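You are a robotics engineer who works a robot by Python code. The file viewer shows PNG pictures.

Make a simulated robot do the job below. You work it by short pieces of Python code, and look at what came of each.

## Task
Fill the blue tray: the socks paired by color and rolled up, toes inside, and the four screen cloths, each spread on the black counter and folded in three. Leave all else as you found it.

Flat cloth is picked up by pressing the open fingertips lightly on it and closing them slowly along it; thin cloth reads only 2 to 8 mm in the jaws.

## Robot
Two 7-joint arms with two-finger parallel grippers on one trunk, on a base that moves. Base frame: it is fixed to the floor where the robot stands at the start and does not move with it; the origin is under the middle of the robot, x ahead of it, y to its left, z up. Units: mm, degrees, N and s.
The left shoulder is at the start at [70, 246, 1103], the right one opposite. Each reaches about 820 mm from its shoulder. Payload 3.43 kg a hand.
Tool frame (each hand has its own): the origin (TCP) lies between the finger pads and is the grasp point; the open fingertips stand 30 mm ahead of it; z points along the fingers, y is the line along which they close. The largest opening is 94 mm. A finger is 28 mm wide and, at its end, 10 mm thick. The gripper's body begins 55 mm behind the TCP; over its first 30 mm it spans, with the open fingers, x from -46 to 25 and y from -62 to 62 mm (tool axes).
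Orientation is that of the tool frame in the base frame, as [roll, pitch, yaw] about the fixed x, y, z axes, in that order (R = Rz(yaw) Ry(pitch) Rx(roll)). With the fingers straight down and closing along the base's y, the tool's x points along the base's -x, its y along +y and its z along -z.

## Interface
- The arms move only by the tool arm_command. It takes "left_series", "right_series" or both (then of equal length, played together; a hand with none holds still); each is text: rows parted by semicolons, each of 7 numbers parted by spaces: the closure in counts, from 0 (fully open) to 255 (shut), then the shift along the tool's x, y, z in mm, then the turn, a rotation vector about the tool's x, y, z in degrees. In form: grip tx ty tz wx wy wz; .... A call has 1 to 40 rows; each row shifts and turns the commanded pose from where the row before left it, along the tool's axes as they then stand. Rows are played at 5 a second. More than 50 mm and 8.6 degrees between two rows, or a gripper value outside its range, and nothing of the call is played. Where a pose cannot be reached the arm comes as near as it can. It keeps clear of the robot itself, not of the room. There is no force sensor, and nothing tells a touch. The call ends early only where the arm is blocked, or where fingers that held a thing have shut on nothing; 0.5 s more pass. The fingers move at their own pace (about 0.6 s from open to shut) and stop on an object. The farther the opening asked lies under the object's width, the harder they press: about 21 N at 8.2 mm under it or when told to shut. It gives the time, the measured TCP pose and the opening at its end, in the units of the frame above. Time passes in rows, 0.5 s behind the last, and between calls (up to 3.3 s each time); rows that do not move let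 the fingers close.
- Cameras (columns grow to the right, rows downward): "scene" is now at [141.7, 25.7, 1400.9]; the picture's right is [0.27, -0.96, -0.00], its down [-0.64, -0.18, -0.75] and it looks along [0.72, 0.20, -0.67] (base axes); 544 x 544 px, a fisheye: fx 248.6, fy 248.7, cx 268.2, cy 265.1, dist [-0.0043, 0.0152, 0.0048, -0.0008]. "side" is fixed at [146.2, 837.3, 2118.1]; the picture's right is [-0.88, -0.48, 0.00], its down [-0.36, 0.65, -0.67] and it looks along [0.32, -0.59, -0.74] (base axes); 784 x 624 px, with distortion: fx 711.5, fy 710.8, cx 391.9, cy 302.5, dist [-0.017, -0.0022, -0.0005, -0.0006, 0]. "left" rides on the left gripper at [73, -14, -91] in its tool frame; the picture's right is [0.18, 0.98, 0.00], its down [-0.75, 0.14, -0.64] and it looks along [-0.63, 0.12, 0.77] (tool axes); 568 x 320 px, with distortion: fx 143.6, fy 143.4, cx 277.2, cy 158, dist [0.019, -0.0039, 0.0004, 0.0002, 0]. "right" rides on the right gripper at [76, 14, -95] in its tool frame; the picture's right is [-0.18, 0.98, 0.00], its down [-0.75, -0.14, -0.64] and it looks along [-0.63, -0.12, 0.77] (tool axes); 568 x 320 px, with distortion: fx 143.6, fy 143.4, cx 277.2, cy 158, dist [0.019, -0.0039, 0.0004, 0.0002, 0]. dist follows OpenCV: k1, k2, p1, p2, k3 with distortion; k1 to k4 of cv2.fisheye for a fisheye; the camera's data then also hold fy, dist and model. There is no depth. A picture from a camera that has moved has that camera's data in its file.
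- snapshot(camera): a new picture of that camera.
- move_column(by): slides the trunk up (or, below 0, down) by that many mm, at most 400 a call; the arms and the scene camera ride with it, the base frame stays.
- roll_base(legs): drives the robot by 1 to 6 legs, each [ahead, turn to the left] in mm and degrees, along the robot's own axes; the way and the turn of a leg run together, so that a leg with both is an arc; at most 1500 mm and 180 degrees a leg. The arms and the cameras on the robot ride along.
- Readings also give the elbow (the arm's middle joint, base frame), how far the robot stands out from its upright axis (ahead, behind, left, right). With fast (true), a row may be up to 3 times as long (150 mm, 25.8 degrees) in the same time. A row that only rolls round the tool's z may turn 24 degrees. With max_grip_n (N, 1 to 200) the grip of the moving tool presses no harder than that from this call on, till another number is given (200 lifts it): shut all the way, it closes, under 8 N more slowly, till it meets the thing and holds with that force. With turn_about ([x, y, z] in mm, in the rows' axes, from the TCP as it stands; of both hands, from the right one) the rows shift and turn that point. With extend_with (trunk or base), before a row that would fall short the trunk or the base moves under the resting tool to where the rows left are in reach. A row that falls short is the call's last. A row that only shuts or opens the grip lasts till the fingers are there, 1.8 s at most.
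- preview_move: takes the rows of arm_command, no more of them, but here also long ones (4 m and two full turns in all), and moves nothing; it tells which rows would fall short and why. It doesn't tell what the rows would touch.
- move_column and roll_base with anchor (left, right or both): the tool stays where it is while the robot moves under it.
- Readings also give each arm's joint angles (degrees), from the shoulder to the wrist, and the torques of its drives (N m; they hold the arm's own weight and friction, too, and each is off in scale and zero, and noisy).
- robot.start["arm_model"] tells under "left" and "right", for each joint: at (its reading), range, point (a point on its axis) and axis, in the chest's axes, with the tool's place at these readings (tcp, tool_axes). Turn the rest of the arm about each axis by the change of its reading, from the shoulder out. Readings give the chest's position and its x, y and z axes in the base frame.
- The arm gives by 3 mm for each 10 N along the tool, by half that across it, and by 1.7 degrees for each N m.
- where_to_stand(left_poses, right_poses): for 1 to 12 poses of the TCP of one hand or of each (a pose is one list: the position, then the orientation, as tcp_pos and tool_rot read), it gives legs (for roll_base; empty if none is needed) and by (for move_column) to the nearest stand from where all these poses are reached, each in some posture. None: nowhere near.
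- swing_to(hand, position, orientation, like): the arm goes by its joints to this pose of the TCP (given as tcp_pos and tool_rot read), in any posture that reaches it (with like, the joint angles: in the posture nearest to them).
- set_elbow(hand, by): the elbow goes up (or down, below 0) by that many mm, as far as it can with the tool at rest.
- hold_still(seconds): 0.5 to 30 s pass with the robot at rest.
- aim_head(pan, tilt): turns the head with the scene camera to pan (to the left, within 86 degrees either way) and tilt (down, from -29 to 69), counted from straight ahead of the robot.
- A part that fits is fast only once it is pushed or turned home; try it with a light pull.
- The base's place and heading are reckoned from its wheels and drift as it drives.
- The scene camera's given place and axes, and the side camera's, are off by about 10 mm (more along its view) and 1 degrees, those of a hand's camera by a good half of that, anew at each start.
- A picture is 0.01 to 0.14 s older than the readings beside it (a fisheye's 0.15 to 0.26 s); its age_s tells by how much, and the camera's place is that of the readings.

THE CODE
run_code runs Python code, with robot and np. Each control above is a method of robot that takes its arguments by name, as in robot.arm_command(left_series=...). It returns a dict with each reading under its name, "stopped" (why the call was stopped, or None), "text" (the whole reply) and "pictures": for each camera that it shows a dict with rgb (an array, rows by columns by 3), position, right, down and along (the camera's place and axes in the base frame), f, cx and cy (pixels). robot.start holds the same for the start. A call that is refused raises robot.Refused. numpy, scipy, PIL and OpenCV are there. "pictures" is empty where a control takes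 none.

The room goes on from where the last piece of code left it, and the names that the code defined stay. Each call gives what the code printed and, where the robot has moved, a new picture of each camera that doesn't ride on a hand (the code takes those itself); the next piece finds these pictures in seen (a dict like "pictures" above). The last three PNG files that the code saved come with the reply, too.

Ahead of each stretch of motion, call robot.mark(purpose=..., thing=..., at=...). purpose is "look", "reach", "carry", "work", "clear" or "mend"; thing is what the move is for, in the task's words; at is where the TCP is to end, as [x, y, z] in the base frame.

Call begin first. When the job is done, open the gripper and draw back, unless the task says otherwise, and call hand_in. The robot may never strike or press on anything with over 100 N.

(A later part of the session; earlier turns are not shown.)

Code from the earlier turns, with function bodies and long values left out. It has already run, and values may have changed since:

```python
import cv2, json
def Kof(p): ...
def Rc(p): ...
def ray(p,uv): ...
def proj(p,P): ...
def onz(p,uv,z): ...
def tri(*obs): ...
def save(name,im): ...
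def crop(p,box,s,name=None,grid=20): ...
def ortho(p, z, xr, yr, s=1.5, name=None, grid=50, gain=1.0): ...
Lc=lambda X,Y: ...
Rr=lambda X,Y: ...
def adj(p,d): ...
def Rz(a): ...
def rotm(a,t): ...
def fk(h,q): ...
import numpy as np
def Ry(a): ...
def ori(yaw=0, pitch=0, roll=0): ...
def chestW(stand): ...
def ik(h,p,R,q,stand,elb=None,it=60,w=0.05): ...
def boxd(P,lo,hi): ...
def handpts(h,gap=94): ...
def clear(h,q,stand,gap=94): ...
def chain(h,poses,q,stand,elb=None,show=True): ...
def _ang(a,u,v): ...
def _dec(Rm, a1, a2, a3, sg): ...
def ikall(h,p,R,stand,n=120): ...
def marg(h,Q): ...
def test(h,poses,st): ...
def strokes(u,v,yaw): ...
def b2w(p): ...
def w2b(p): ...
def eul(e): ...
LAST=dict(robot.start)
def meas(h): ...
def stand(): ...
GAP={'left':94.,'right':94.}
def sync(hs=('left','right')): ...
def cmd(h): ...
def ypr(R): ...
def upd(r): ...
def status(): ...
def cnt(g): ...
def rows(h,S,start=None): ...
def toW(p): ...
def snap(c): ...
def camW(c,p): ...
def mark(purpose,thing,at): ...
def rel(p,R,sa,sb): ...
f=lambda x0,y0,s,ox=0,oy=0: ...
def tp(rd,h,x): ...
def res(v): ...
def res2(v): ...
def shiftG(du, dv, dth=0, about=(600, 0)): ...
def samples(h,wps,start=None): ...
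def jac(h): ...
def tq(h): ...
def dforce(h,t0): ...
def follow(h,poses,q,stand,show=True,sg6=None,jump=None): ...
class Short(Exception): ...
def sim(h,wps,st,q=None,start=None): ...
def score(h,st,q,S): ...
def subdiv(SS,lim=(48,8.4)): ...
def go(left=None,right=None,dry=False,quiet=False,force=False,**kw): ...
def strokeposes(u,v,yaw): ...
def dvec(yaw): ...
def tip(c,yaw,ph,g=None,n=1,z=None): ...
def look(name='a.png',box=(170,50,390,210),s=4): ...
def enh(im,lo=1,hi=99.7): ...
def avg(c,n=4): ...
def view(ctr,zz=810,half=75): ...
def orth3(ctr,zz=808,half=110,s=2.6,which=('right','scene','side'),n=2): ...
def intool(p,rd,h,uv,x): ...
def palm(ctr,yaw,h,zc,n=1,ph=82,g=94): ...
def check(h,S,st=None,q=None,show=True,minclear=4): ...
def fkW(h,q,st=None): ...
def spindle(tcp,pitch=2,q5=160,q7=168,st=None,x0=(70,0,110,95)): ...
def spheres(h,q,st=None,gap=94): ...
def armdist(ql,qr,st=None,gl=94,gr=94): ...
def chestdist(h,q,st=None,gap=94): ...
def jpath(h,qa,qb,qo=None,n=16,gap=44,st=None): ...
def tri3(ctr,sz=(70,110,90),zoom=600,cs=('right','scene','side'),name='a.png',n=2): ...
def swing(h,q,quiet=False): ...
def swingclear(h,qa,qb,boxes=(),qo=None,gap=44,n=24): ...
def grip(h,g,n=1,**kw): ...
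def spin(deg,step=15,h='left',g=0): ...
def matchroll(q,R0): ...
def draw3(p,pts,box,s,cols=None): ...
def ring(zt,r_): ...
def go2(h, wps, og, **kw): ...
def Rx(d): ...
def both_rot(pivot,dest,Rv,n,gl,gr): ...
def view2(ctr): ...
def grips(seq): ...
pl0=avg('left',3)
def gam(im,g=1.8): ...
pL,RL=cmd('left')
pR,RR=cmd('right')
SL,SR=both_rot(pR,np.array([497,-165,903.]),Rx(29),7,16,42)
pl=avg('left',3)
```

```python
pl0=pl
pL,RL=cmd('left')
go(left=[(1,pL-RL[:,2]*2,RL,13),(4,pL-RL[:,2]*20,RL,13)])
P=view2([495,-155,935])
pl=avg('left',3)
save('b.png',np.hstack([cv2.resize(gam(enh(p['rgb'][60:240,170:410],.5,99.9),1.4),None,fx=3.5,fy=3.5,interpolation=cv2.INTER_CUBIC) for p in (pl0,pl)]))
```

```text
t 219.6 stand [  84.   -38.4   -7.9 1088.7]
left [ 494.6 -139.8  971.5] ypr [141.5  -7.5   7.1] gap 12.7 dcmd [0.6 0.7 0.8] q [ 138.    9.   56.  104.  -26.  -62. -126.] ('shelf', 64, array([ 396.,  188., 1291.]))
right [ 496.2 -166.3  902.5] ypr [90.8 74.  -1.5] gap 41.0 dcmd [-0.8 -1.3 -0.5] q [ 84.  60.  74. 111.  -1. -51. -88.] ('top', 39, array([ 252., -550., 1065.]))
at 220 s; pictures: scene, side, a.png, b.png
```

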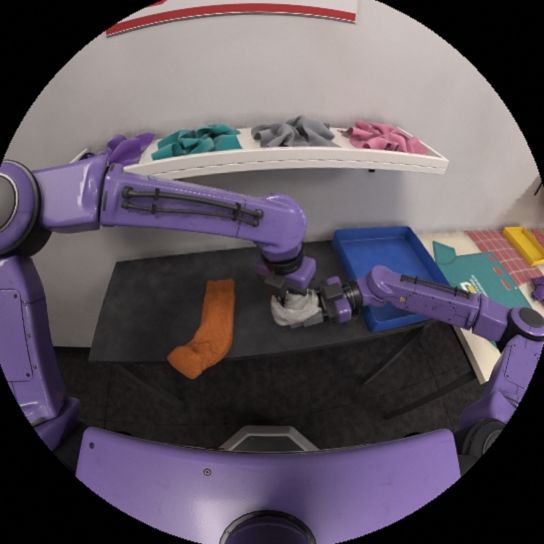

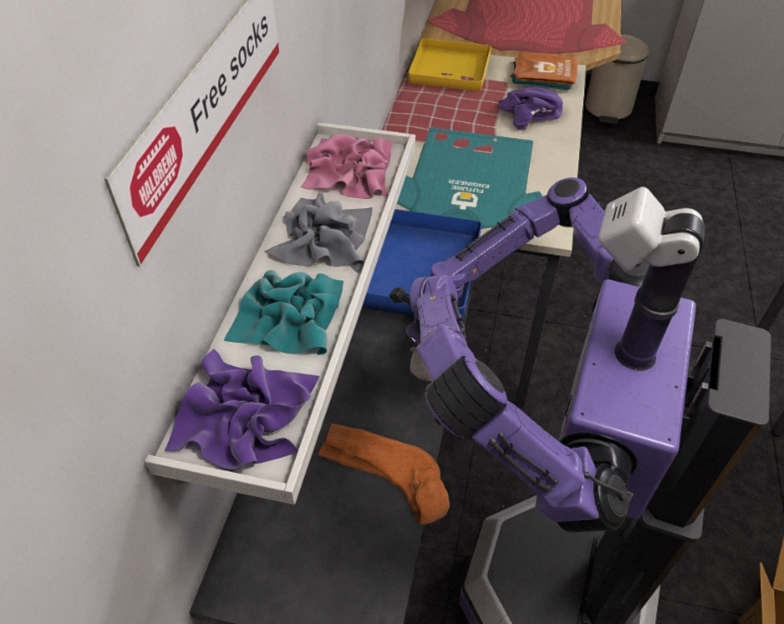

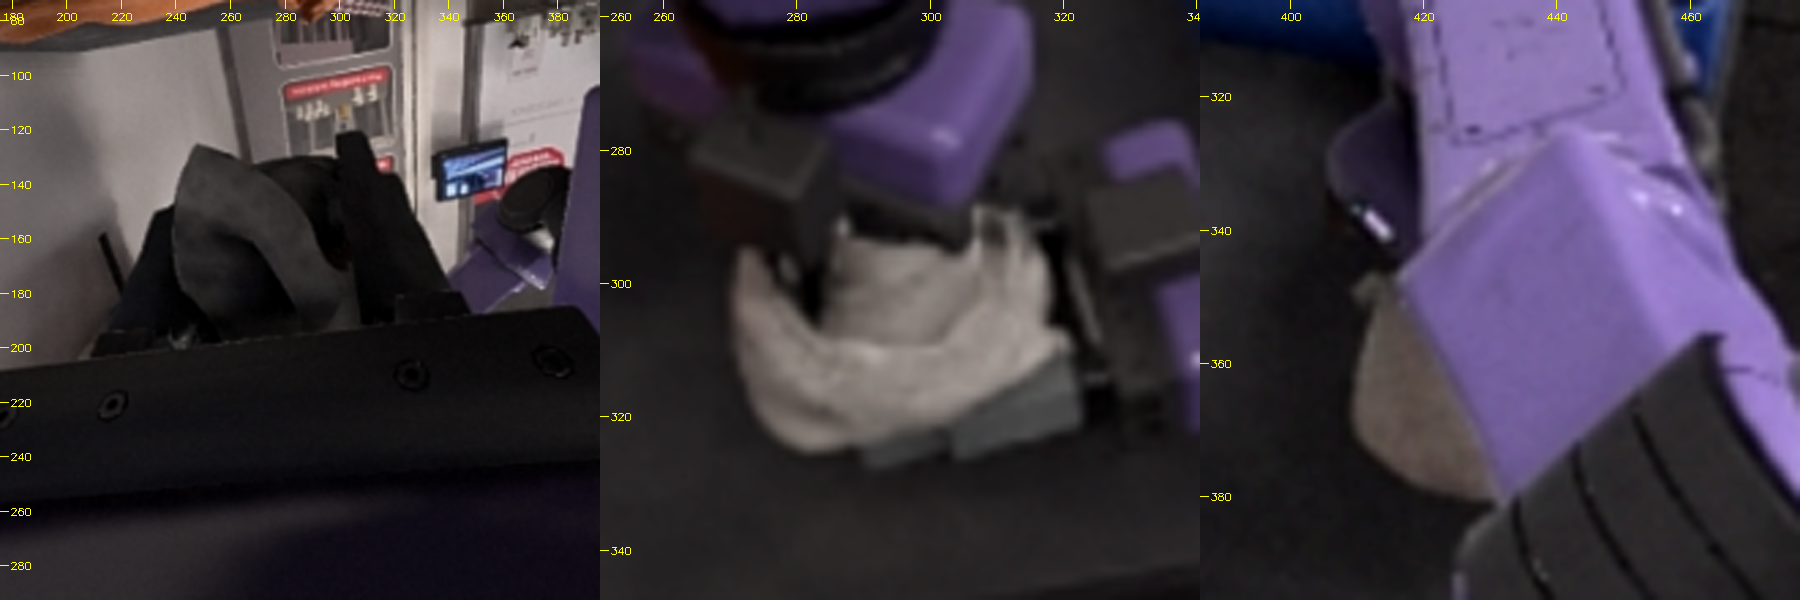

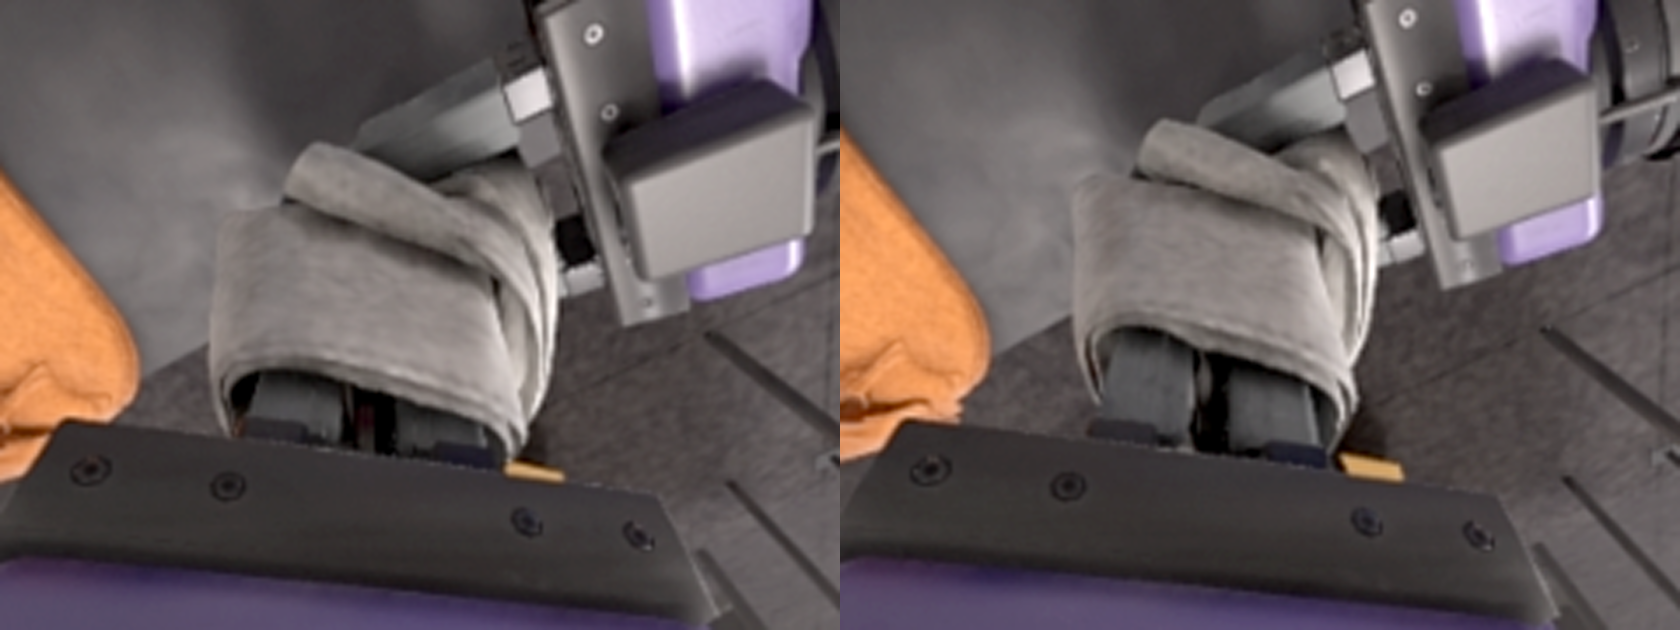

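```python
pl0=pl; ps0=avg('scene',2)
grip('left',21); status()
pl=avg('left',3); ps=avg('scene',2)
A=[cv2.resize(enh(crop(p,(255,265,335,335),10),.5,99.9),(840,735)) for p in (ps0,ps)]
B=[cv2.resize(gam(enh(p['rgb'][60:240,170:410],.5,99.9),1.6),None,fx=3.5,fy=3.5,interpolation=cv2.INTER_CUBIC) for p in (pl0,pl)]
save('a.png',np.vstack([np.hstack(A),np.hstack(B)]))
pr=avg('right',4); save('b.png',cv2.resize(gam(pr['rgb'][90:220,190:370],2.4),None,fx=5,fy=5,interpolation=cv2.INTER_CUBIC))
```

```text
t 220.3 stand [  84.   -38.4   -7.9 1088.7]
left [ 495.  -138.9  971.3] ypr [141.5  -7.5   7. ] gap 20.8 dcmd [0.9 1.6 0.6] q [ 138.    9.   56.  104.  -26.  -62. -126.] ('shelf', 64, array([ 396.,  189., 1291.]))
right [ 496.2 -166.4  902.4] ypr [90.8 74.  -1.5] gap 41.0 dcmd [-0.8 -1.4 -0.6] q [ 84.  60.  74. 111.  -1. -51. -88.] ('top', 39, array([ 252., -550., 1065.]))
at 220 s; pictures: scene, side, a.png, b.png
```

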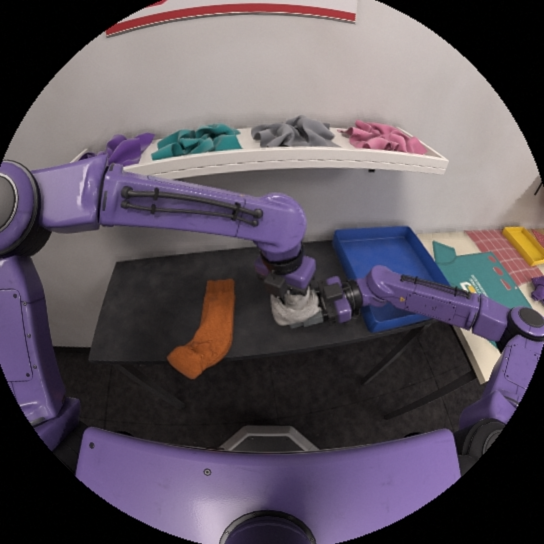

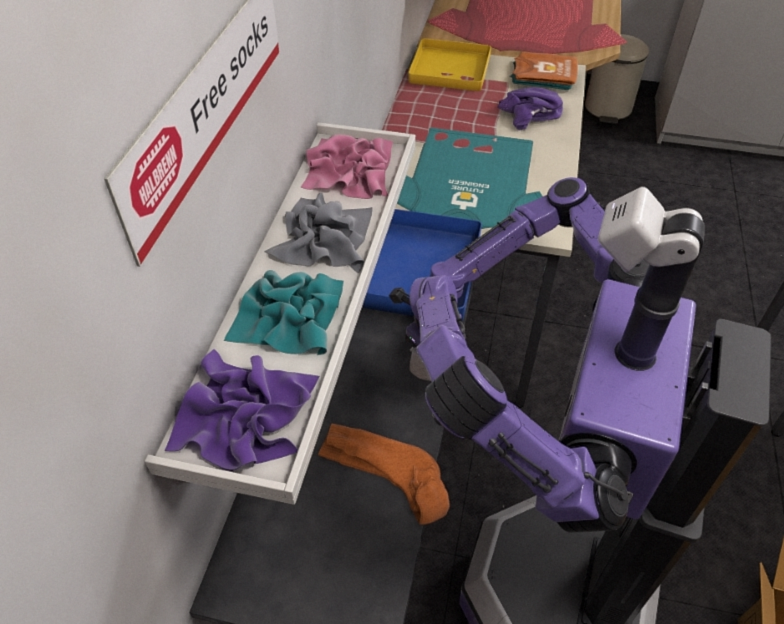

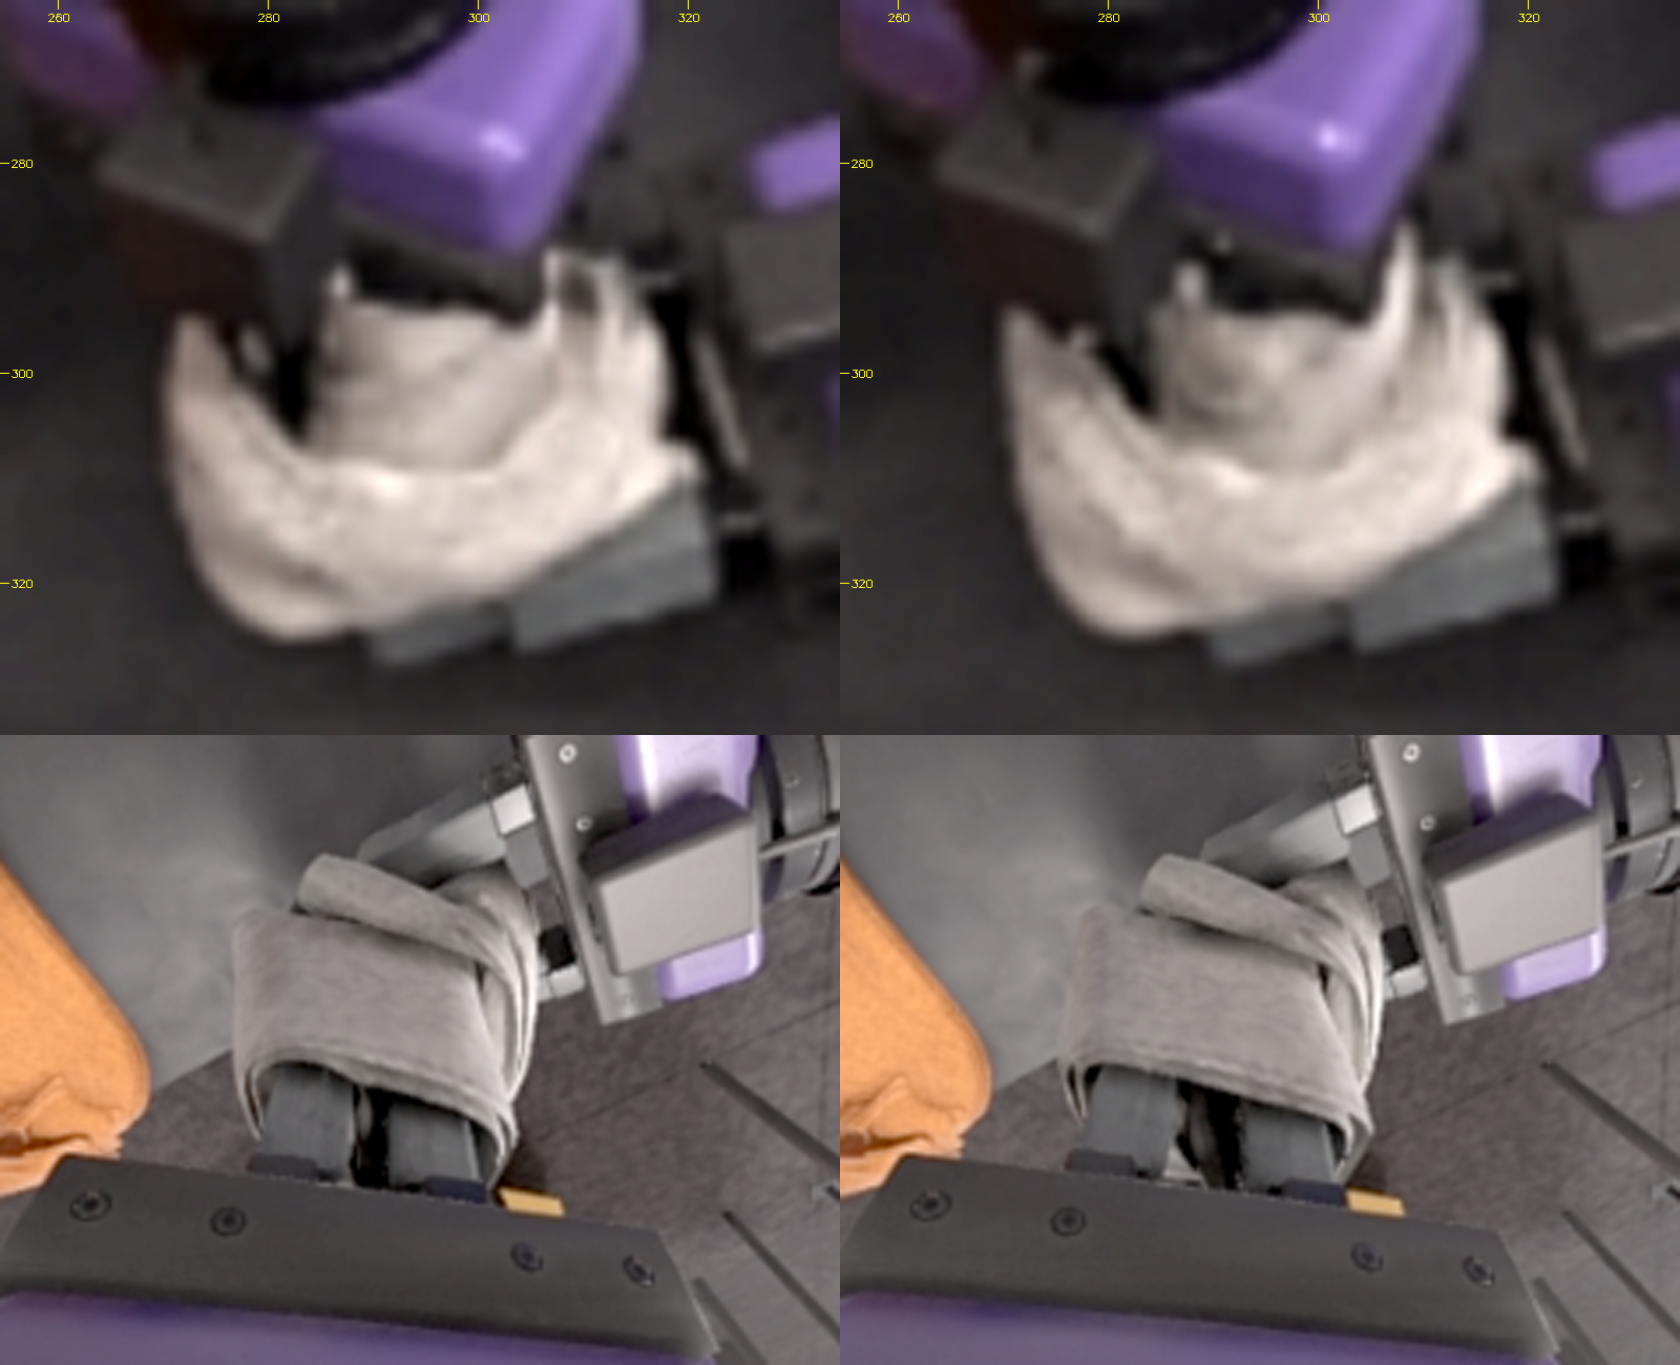

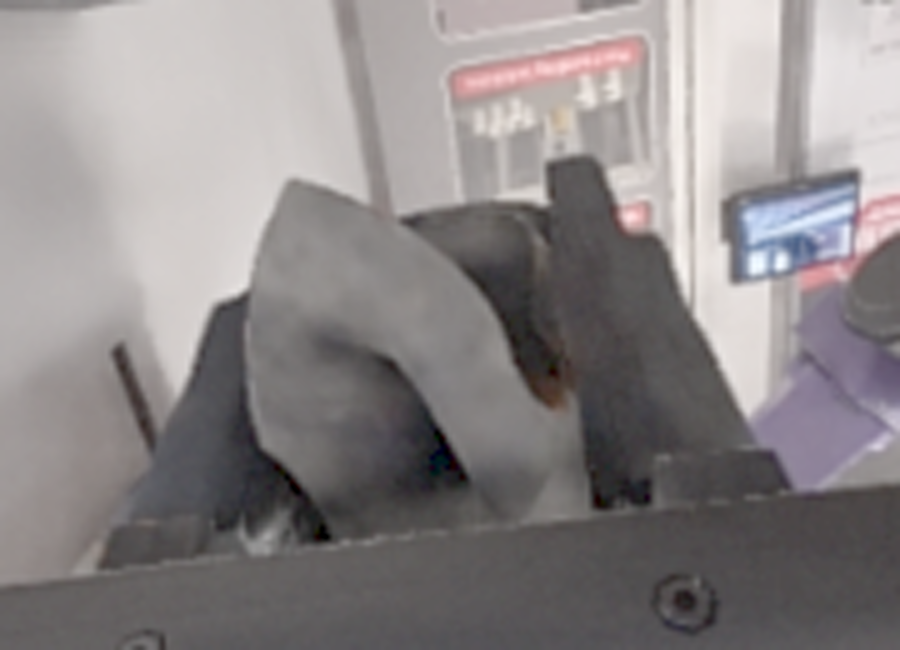

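```python
pl0=pl; ps0=ps
r=upd(robot.arm_command(left_series='; '.join(['%d 0 0 0 0 0 -10'%cnt(g_) for g_ in (19,17,16,16)]))); GAP['left']=16; sync(('left',)); status()
def cmp2(box=(255,260,335,335)):
    global pl0,ps0,pl,ps
    pl=avg('left',3); ps=avg('scene',2)
    A=[cv2.resize(enh(crop(p,box,10),.5,99.9),(840,735)) for p in (ps0,ps)]
    B=[cv2.resize(gam(enh(p['rgb'][60:240,170:410],.5,99.9),1.6),None,fx=3.5,fy=3.5,interpolation=cv2.INTER_CUBIC) for p in (pl0,pl)]
    save('a.png',np.vstack([np.hstack(A),np.hstack(B)])); pl0=pl; ps0=ps
cmp2()
```

```text
t 221.7 stand [  83.8  -38.6   -7.9 1088.7]
left [ 494.1 -139.6  970.7] ypr [-177.9   -1.1    9.9] gap 14.6 dcmd [0. 0. 0.] q [145.   3.  48. 104. -15. -56. -96.] ('shelf', 66, array([ 366.,  163., 1316.]))
right [ 496.  -166.4  902.5] ypr [90.8 74.  -1.5] gap 41.0 dcmd [-1.  -1.4 -0.5] q [ 84.  60.  74. 111.  -1. -51. -88.] ('top', 39, array([ 251., -550., 1065.]))
at 222 s; pictures: scene, side, a.png
```

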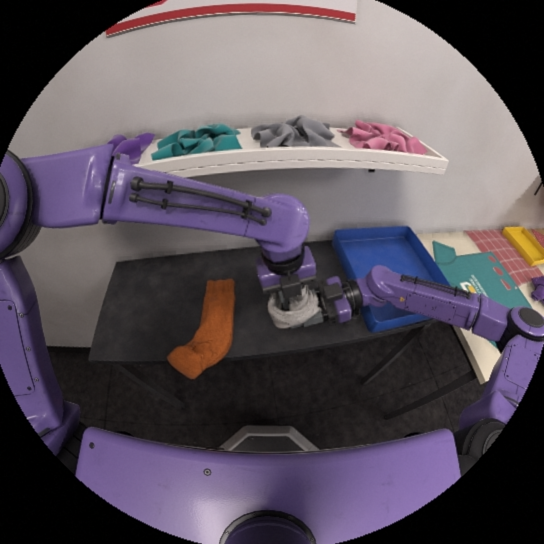

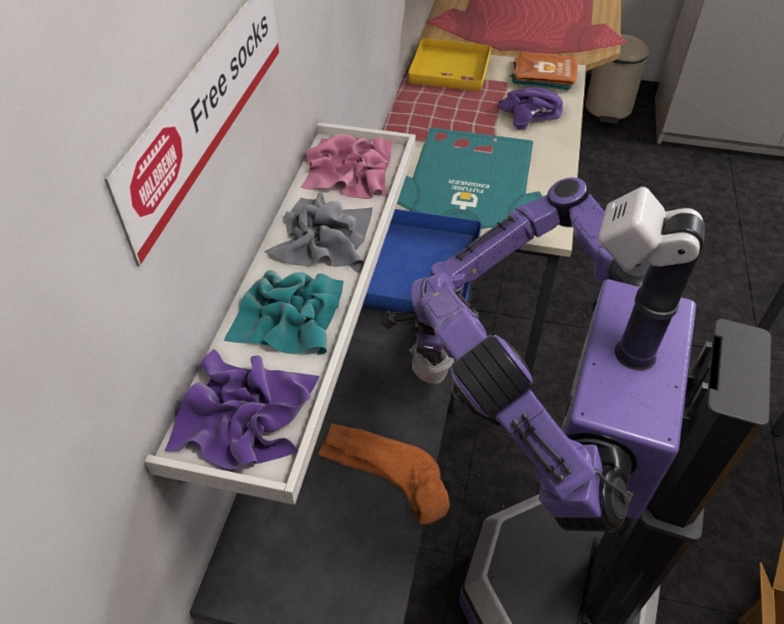

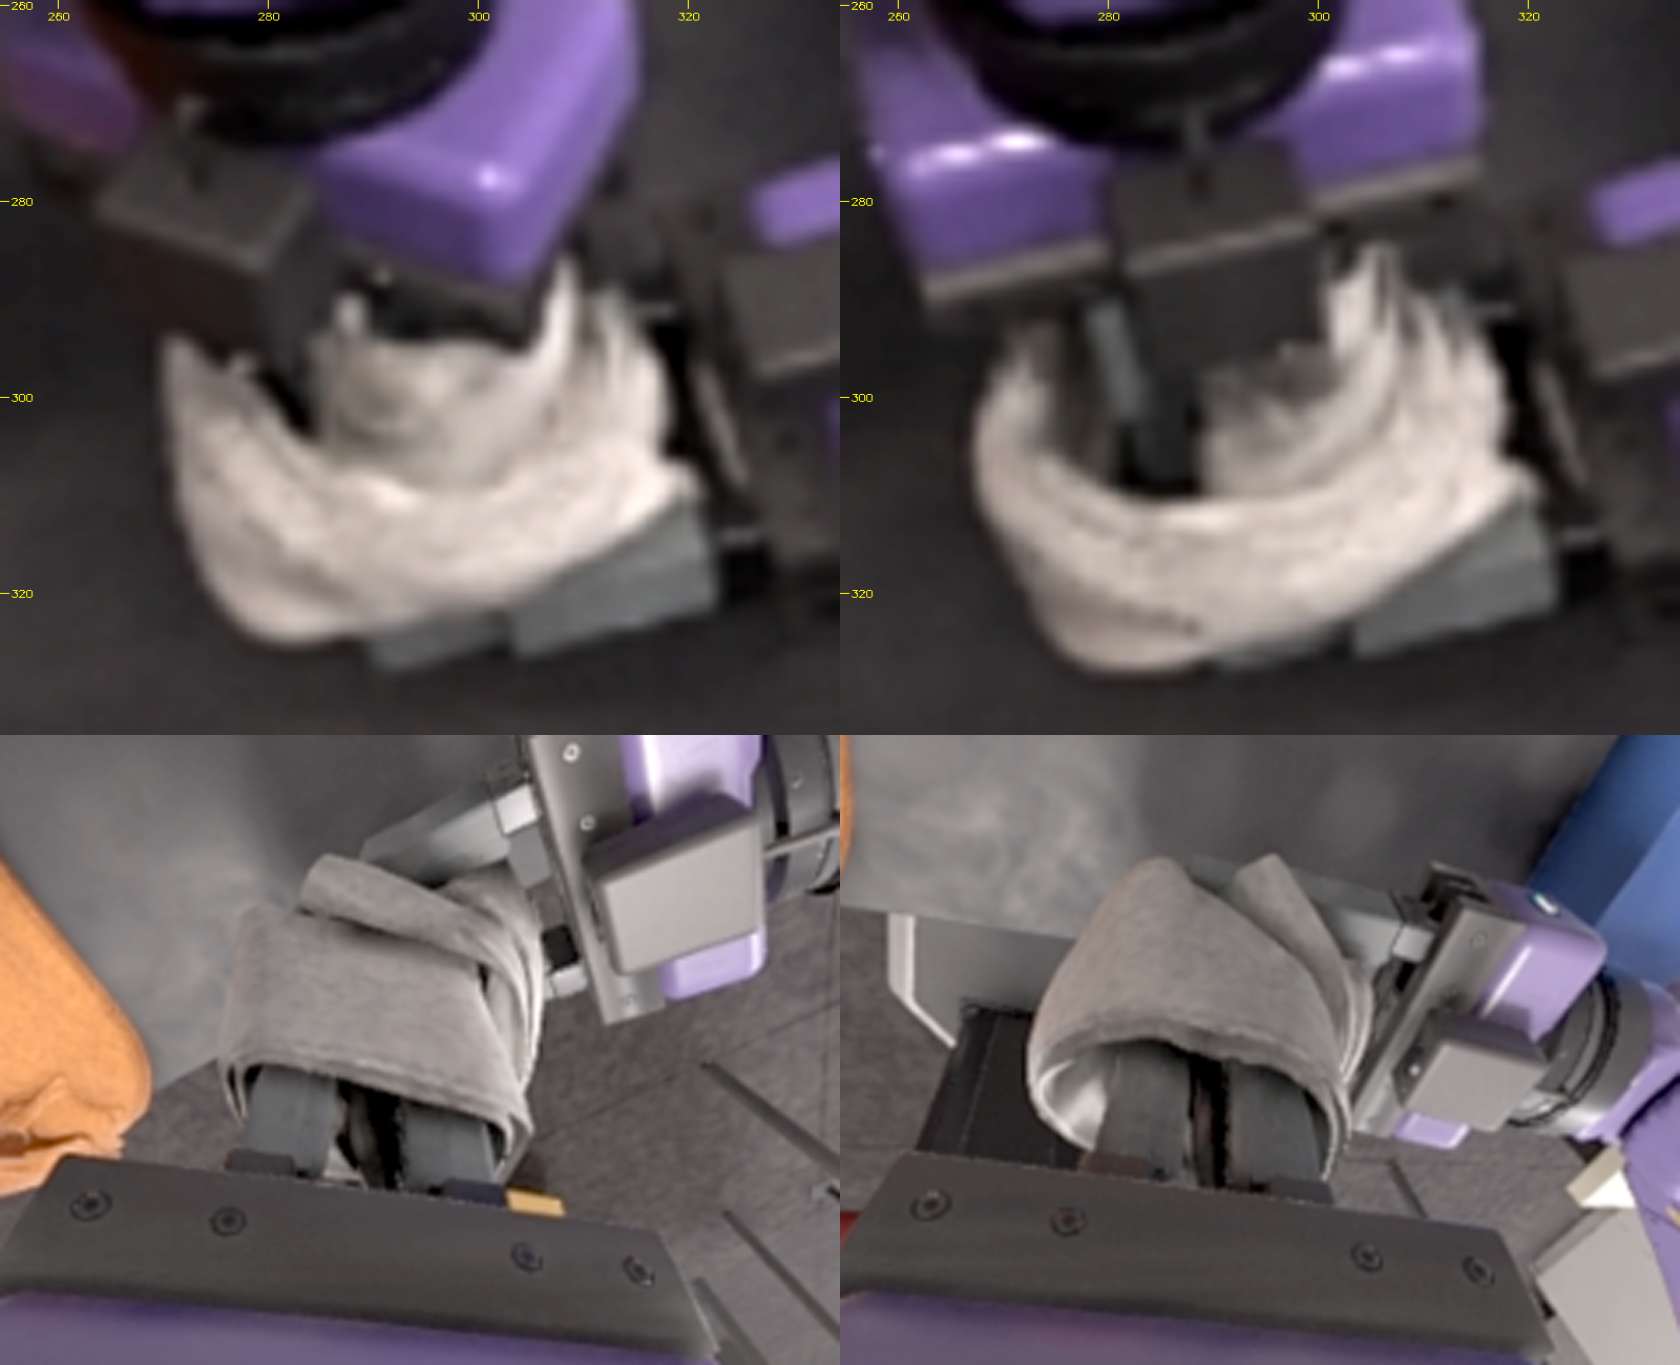

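```python
pd=avg('side',6); ps=avg('scene',8); pl=avg('left',8)
pL,RL=meas('left')
def boxpts(p,R,x0,x1,y0,y1,z0,z1):
    c=[[x0,y0],[x1,y0],[x1,y1],[x0,y1],[x0,y0]]
    L=[[p+R@np.array([a,b,z]) for a,b in c] for z in (z0,z1)]
    L+=[[p+R@np.array([a,b,z0]),p+R@np.array([a,b,z1])] for a,b in c[:4]]
    return L
g_=LAST['left_finger_gap']/2
pts=boxpts(pL,RL,-14,14,g_,g_+14,-42,30)
im1=cv2.resize(gam(enh(crop(ps,(260,270,325,335),12),.5,99.9),1.4),(780,780))
im2=draw3(ps,pts,(260,270,325,335),12)
im3=cv2.resize(gam(enh(crop(pd,(400,330,465,395),12),.5,99.9),1.4),(780,780))
save('a.png',np.hstack([im1,im2,im3]))
save('b.png',cv2.resize(gam(enh(pl['rgb'][130:210,230:330],.5,99.9),2.0),None,fx=10,fy=10,interpolation=cv2.INTER_CUBIC))
```

```text
at 222 s; pictures: b.png
```

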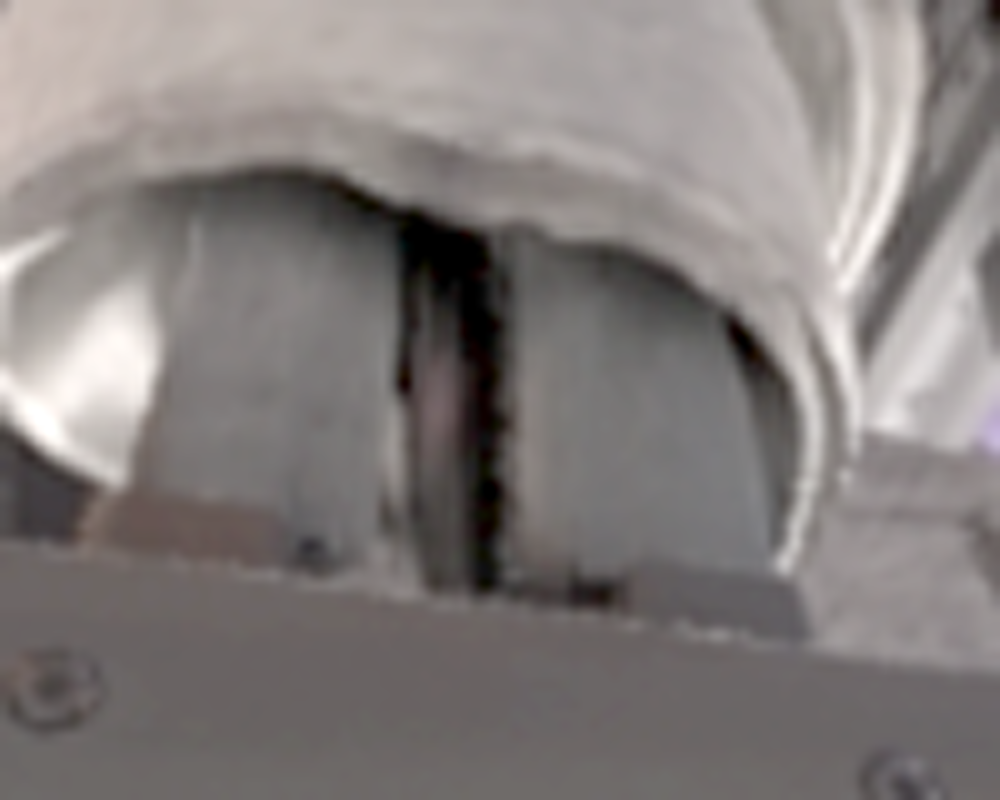

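View /tmp/a.png

```text
The path /tmp/a.png does not exist. Please provide a valid path.
```

```python
import os; print(os.getcwd())
save('c.png',cv2.resize(np.hstack([im1,im2,im3]),(1800,600),interpolation=cv2.INTER_AREA))
```

```text
/workdir/runs/start0
at 222 s; pictures: c.png
```

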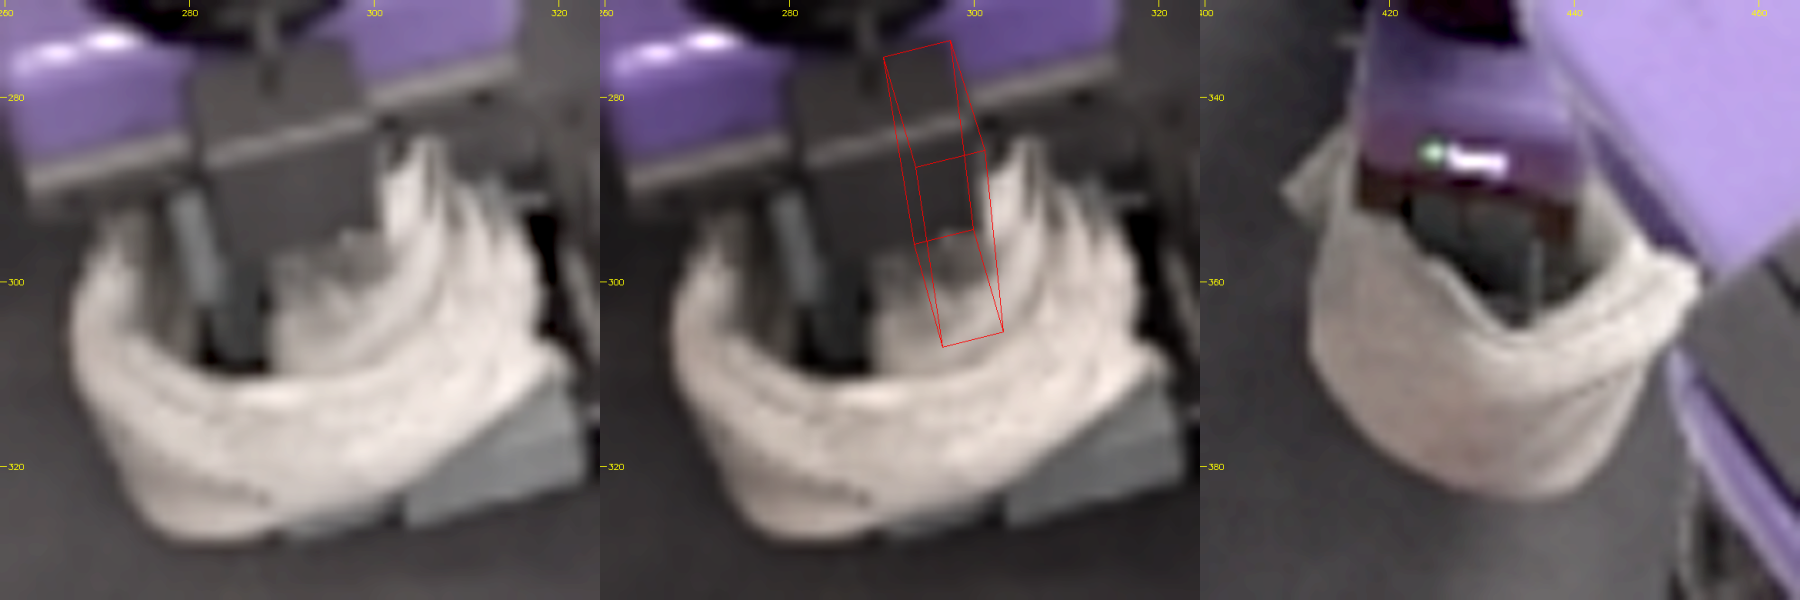

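```python
pL,RL=cmd('left')
go(left=[(1,pL-RL[:,2]*2,RL,16),(4,pL-RL[:,2]*20,RL,16)])
cmp2()
pd=avg('side',3); save('b.png',cv2.resize(gam(enh(crop(pd,(400,325,465,395),12),.5,99.9),1.4),(780,840)))
```

```text
t 223.3 stand [  84.   -38.4   -7.9 1088.7]
left [ 494.4 -136.   991. ] ypr [-178.1   -1.2    9.9] gap 14.6 dcmd [0.8 0.1 0.6] q [147.   4.  49. 104. -13. -59. -96.] ('shelf', 63, array([ 361.,  172., 1321.]))
right [ 496.2 -166.3  902.4] ypr [90.8 74.  -1.5] gap 41.0 dcmd [-0.8 -1.3 -0.6] q [ 84.  60.  74. 111.  -1. -51. -88.] ('top', 39, array([ 252., -550., 1065.]))
at 223 s; pictures: scene, side, a.png, b.png
```

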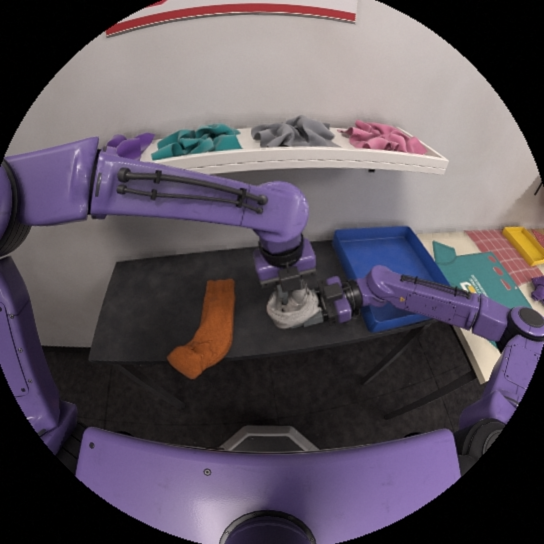

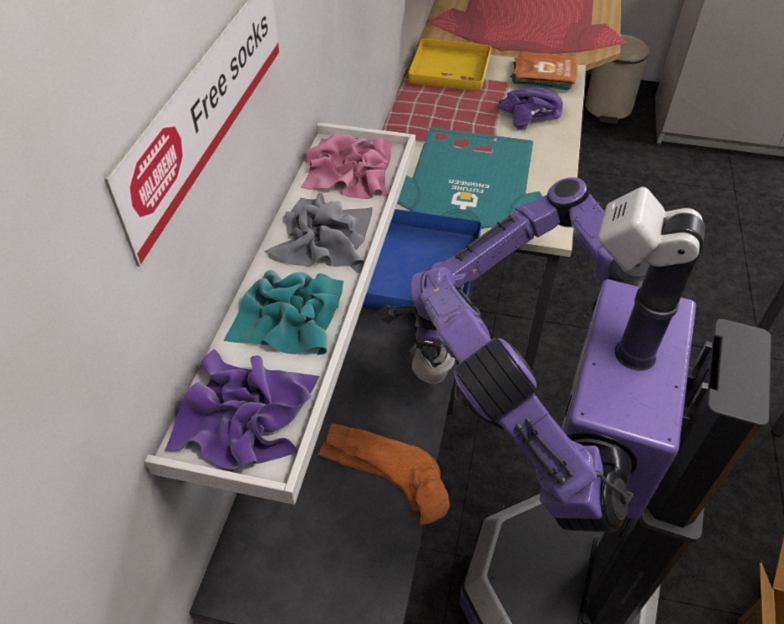

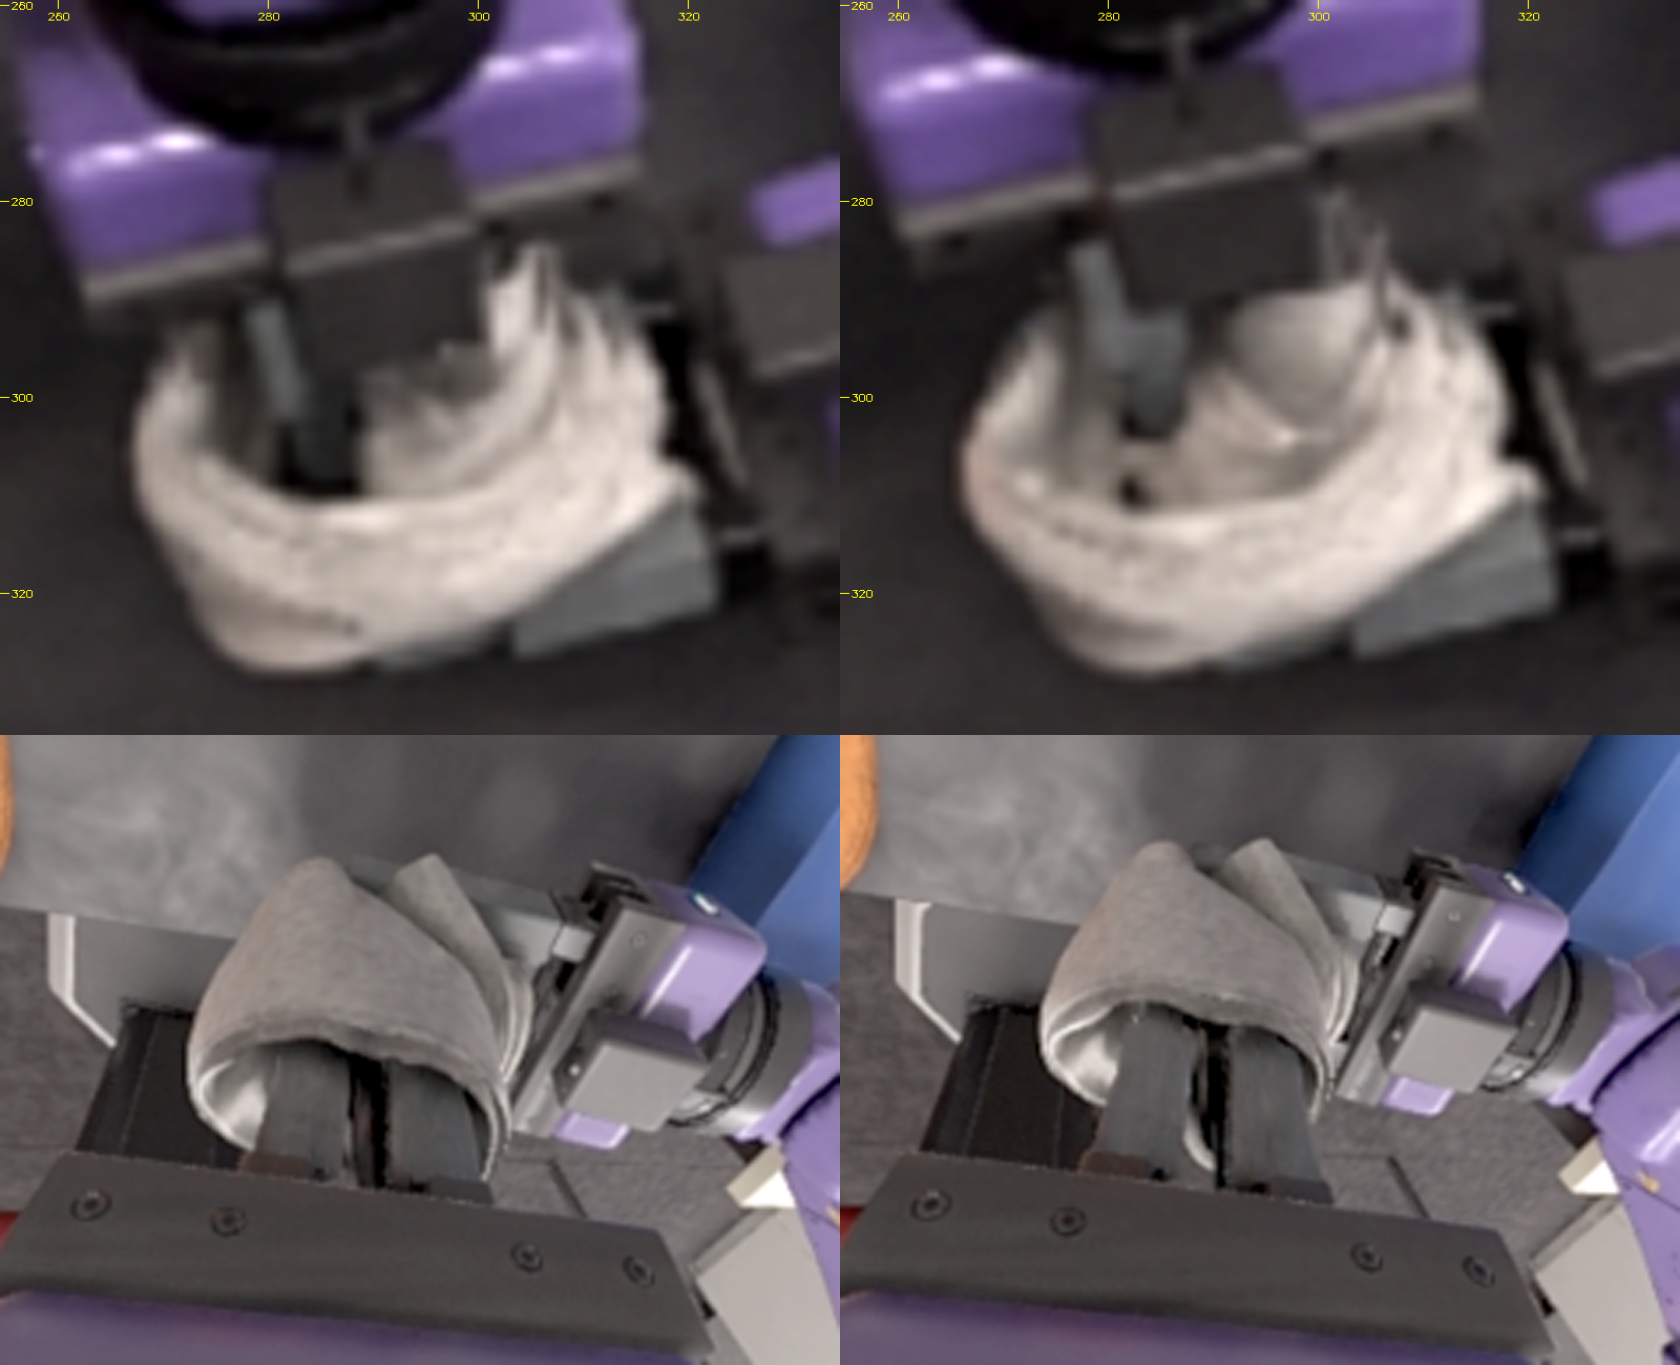

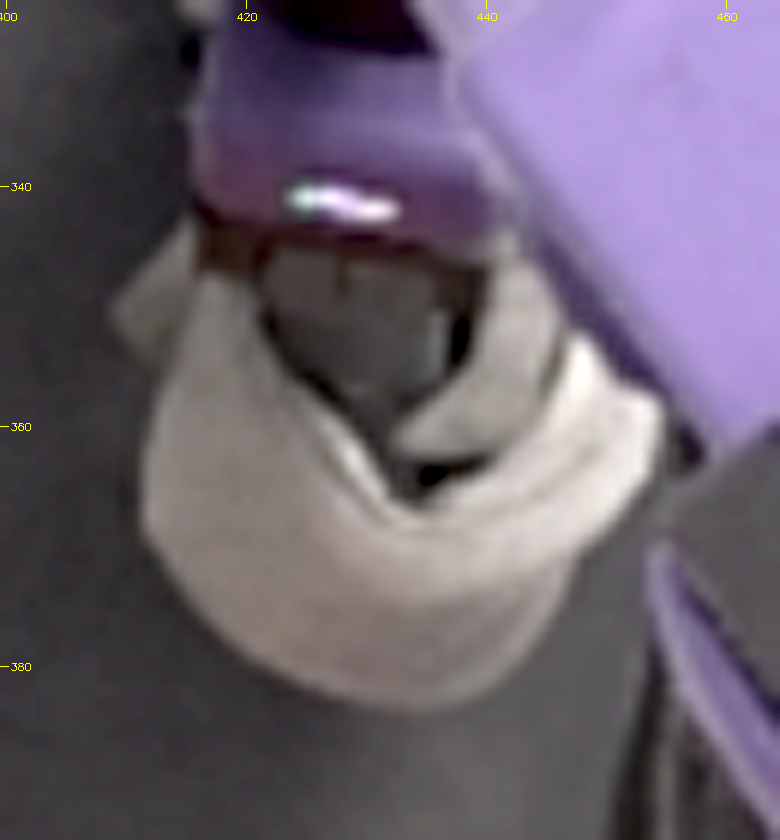

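```python
pL,RL=cmd('left'); pR,RR=cmd('right')
pre=[(3,pL+RL[:,2]*17,RL,15),(2,pL+RL[:,2]*17.5,RL,33)]
pL=pL+RL[:,2]*17.5
SL,SR=both_rot(pR,np.array([497,-172,897.]),Rx(-36),7,33,42)
print(go(left=pre+SL,right=[(5,pR,RR,42)]+SR,dry=True))
go(left=pre+SL,right=[(5,pR,RR,42)]+SR)
P=view2([495,-150,915])
```

```text
left step [8.2 6.4] added 0 left rows 12 bad [] clear (('shelf', 63), 0) margin 20.0 J4 maxdq 7.0 qend [ 132.   32.   45.  124.  -35.  -15. -120.] elb [ 409.  302. 1244.]
right step [1.6 6.4] added 0 right rows 12 bad [] clear (('top', 39), 0) margin 27.0 J4 maxdq 7.0 qend [119.  48.  50. 117. -32. -47. -49.] elb [ 285. -515. 1176.]
True
t 226.7 stand [  84.1  -38.5   -7.9 1089.1]
left [ 494.8 -109.   938.9] ypr [-176.9    0.4   45.8] gap 33.5 dcmd [0.8 0.9 0.3] q [ 132.   32.   45.  124.  -36.  -15. -120.] ('shelf', 106, array([ 408.,  303., 1246.]))
right [ 495.8 -172.9  895.8] ypr [91.3 38.2 -1.2] gap 41.0 dcmd [-1.2 -0.9 -1.2] q [115.  50.  54. 117. -36. -49. -46.] ('trayL', 76, array([ 282., -523., 1161.]))
at 227 s; pictures: scene, side, a.png, b.png
```

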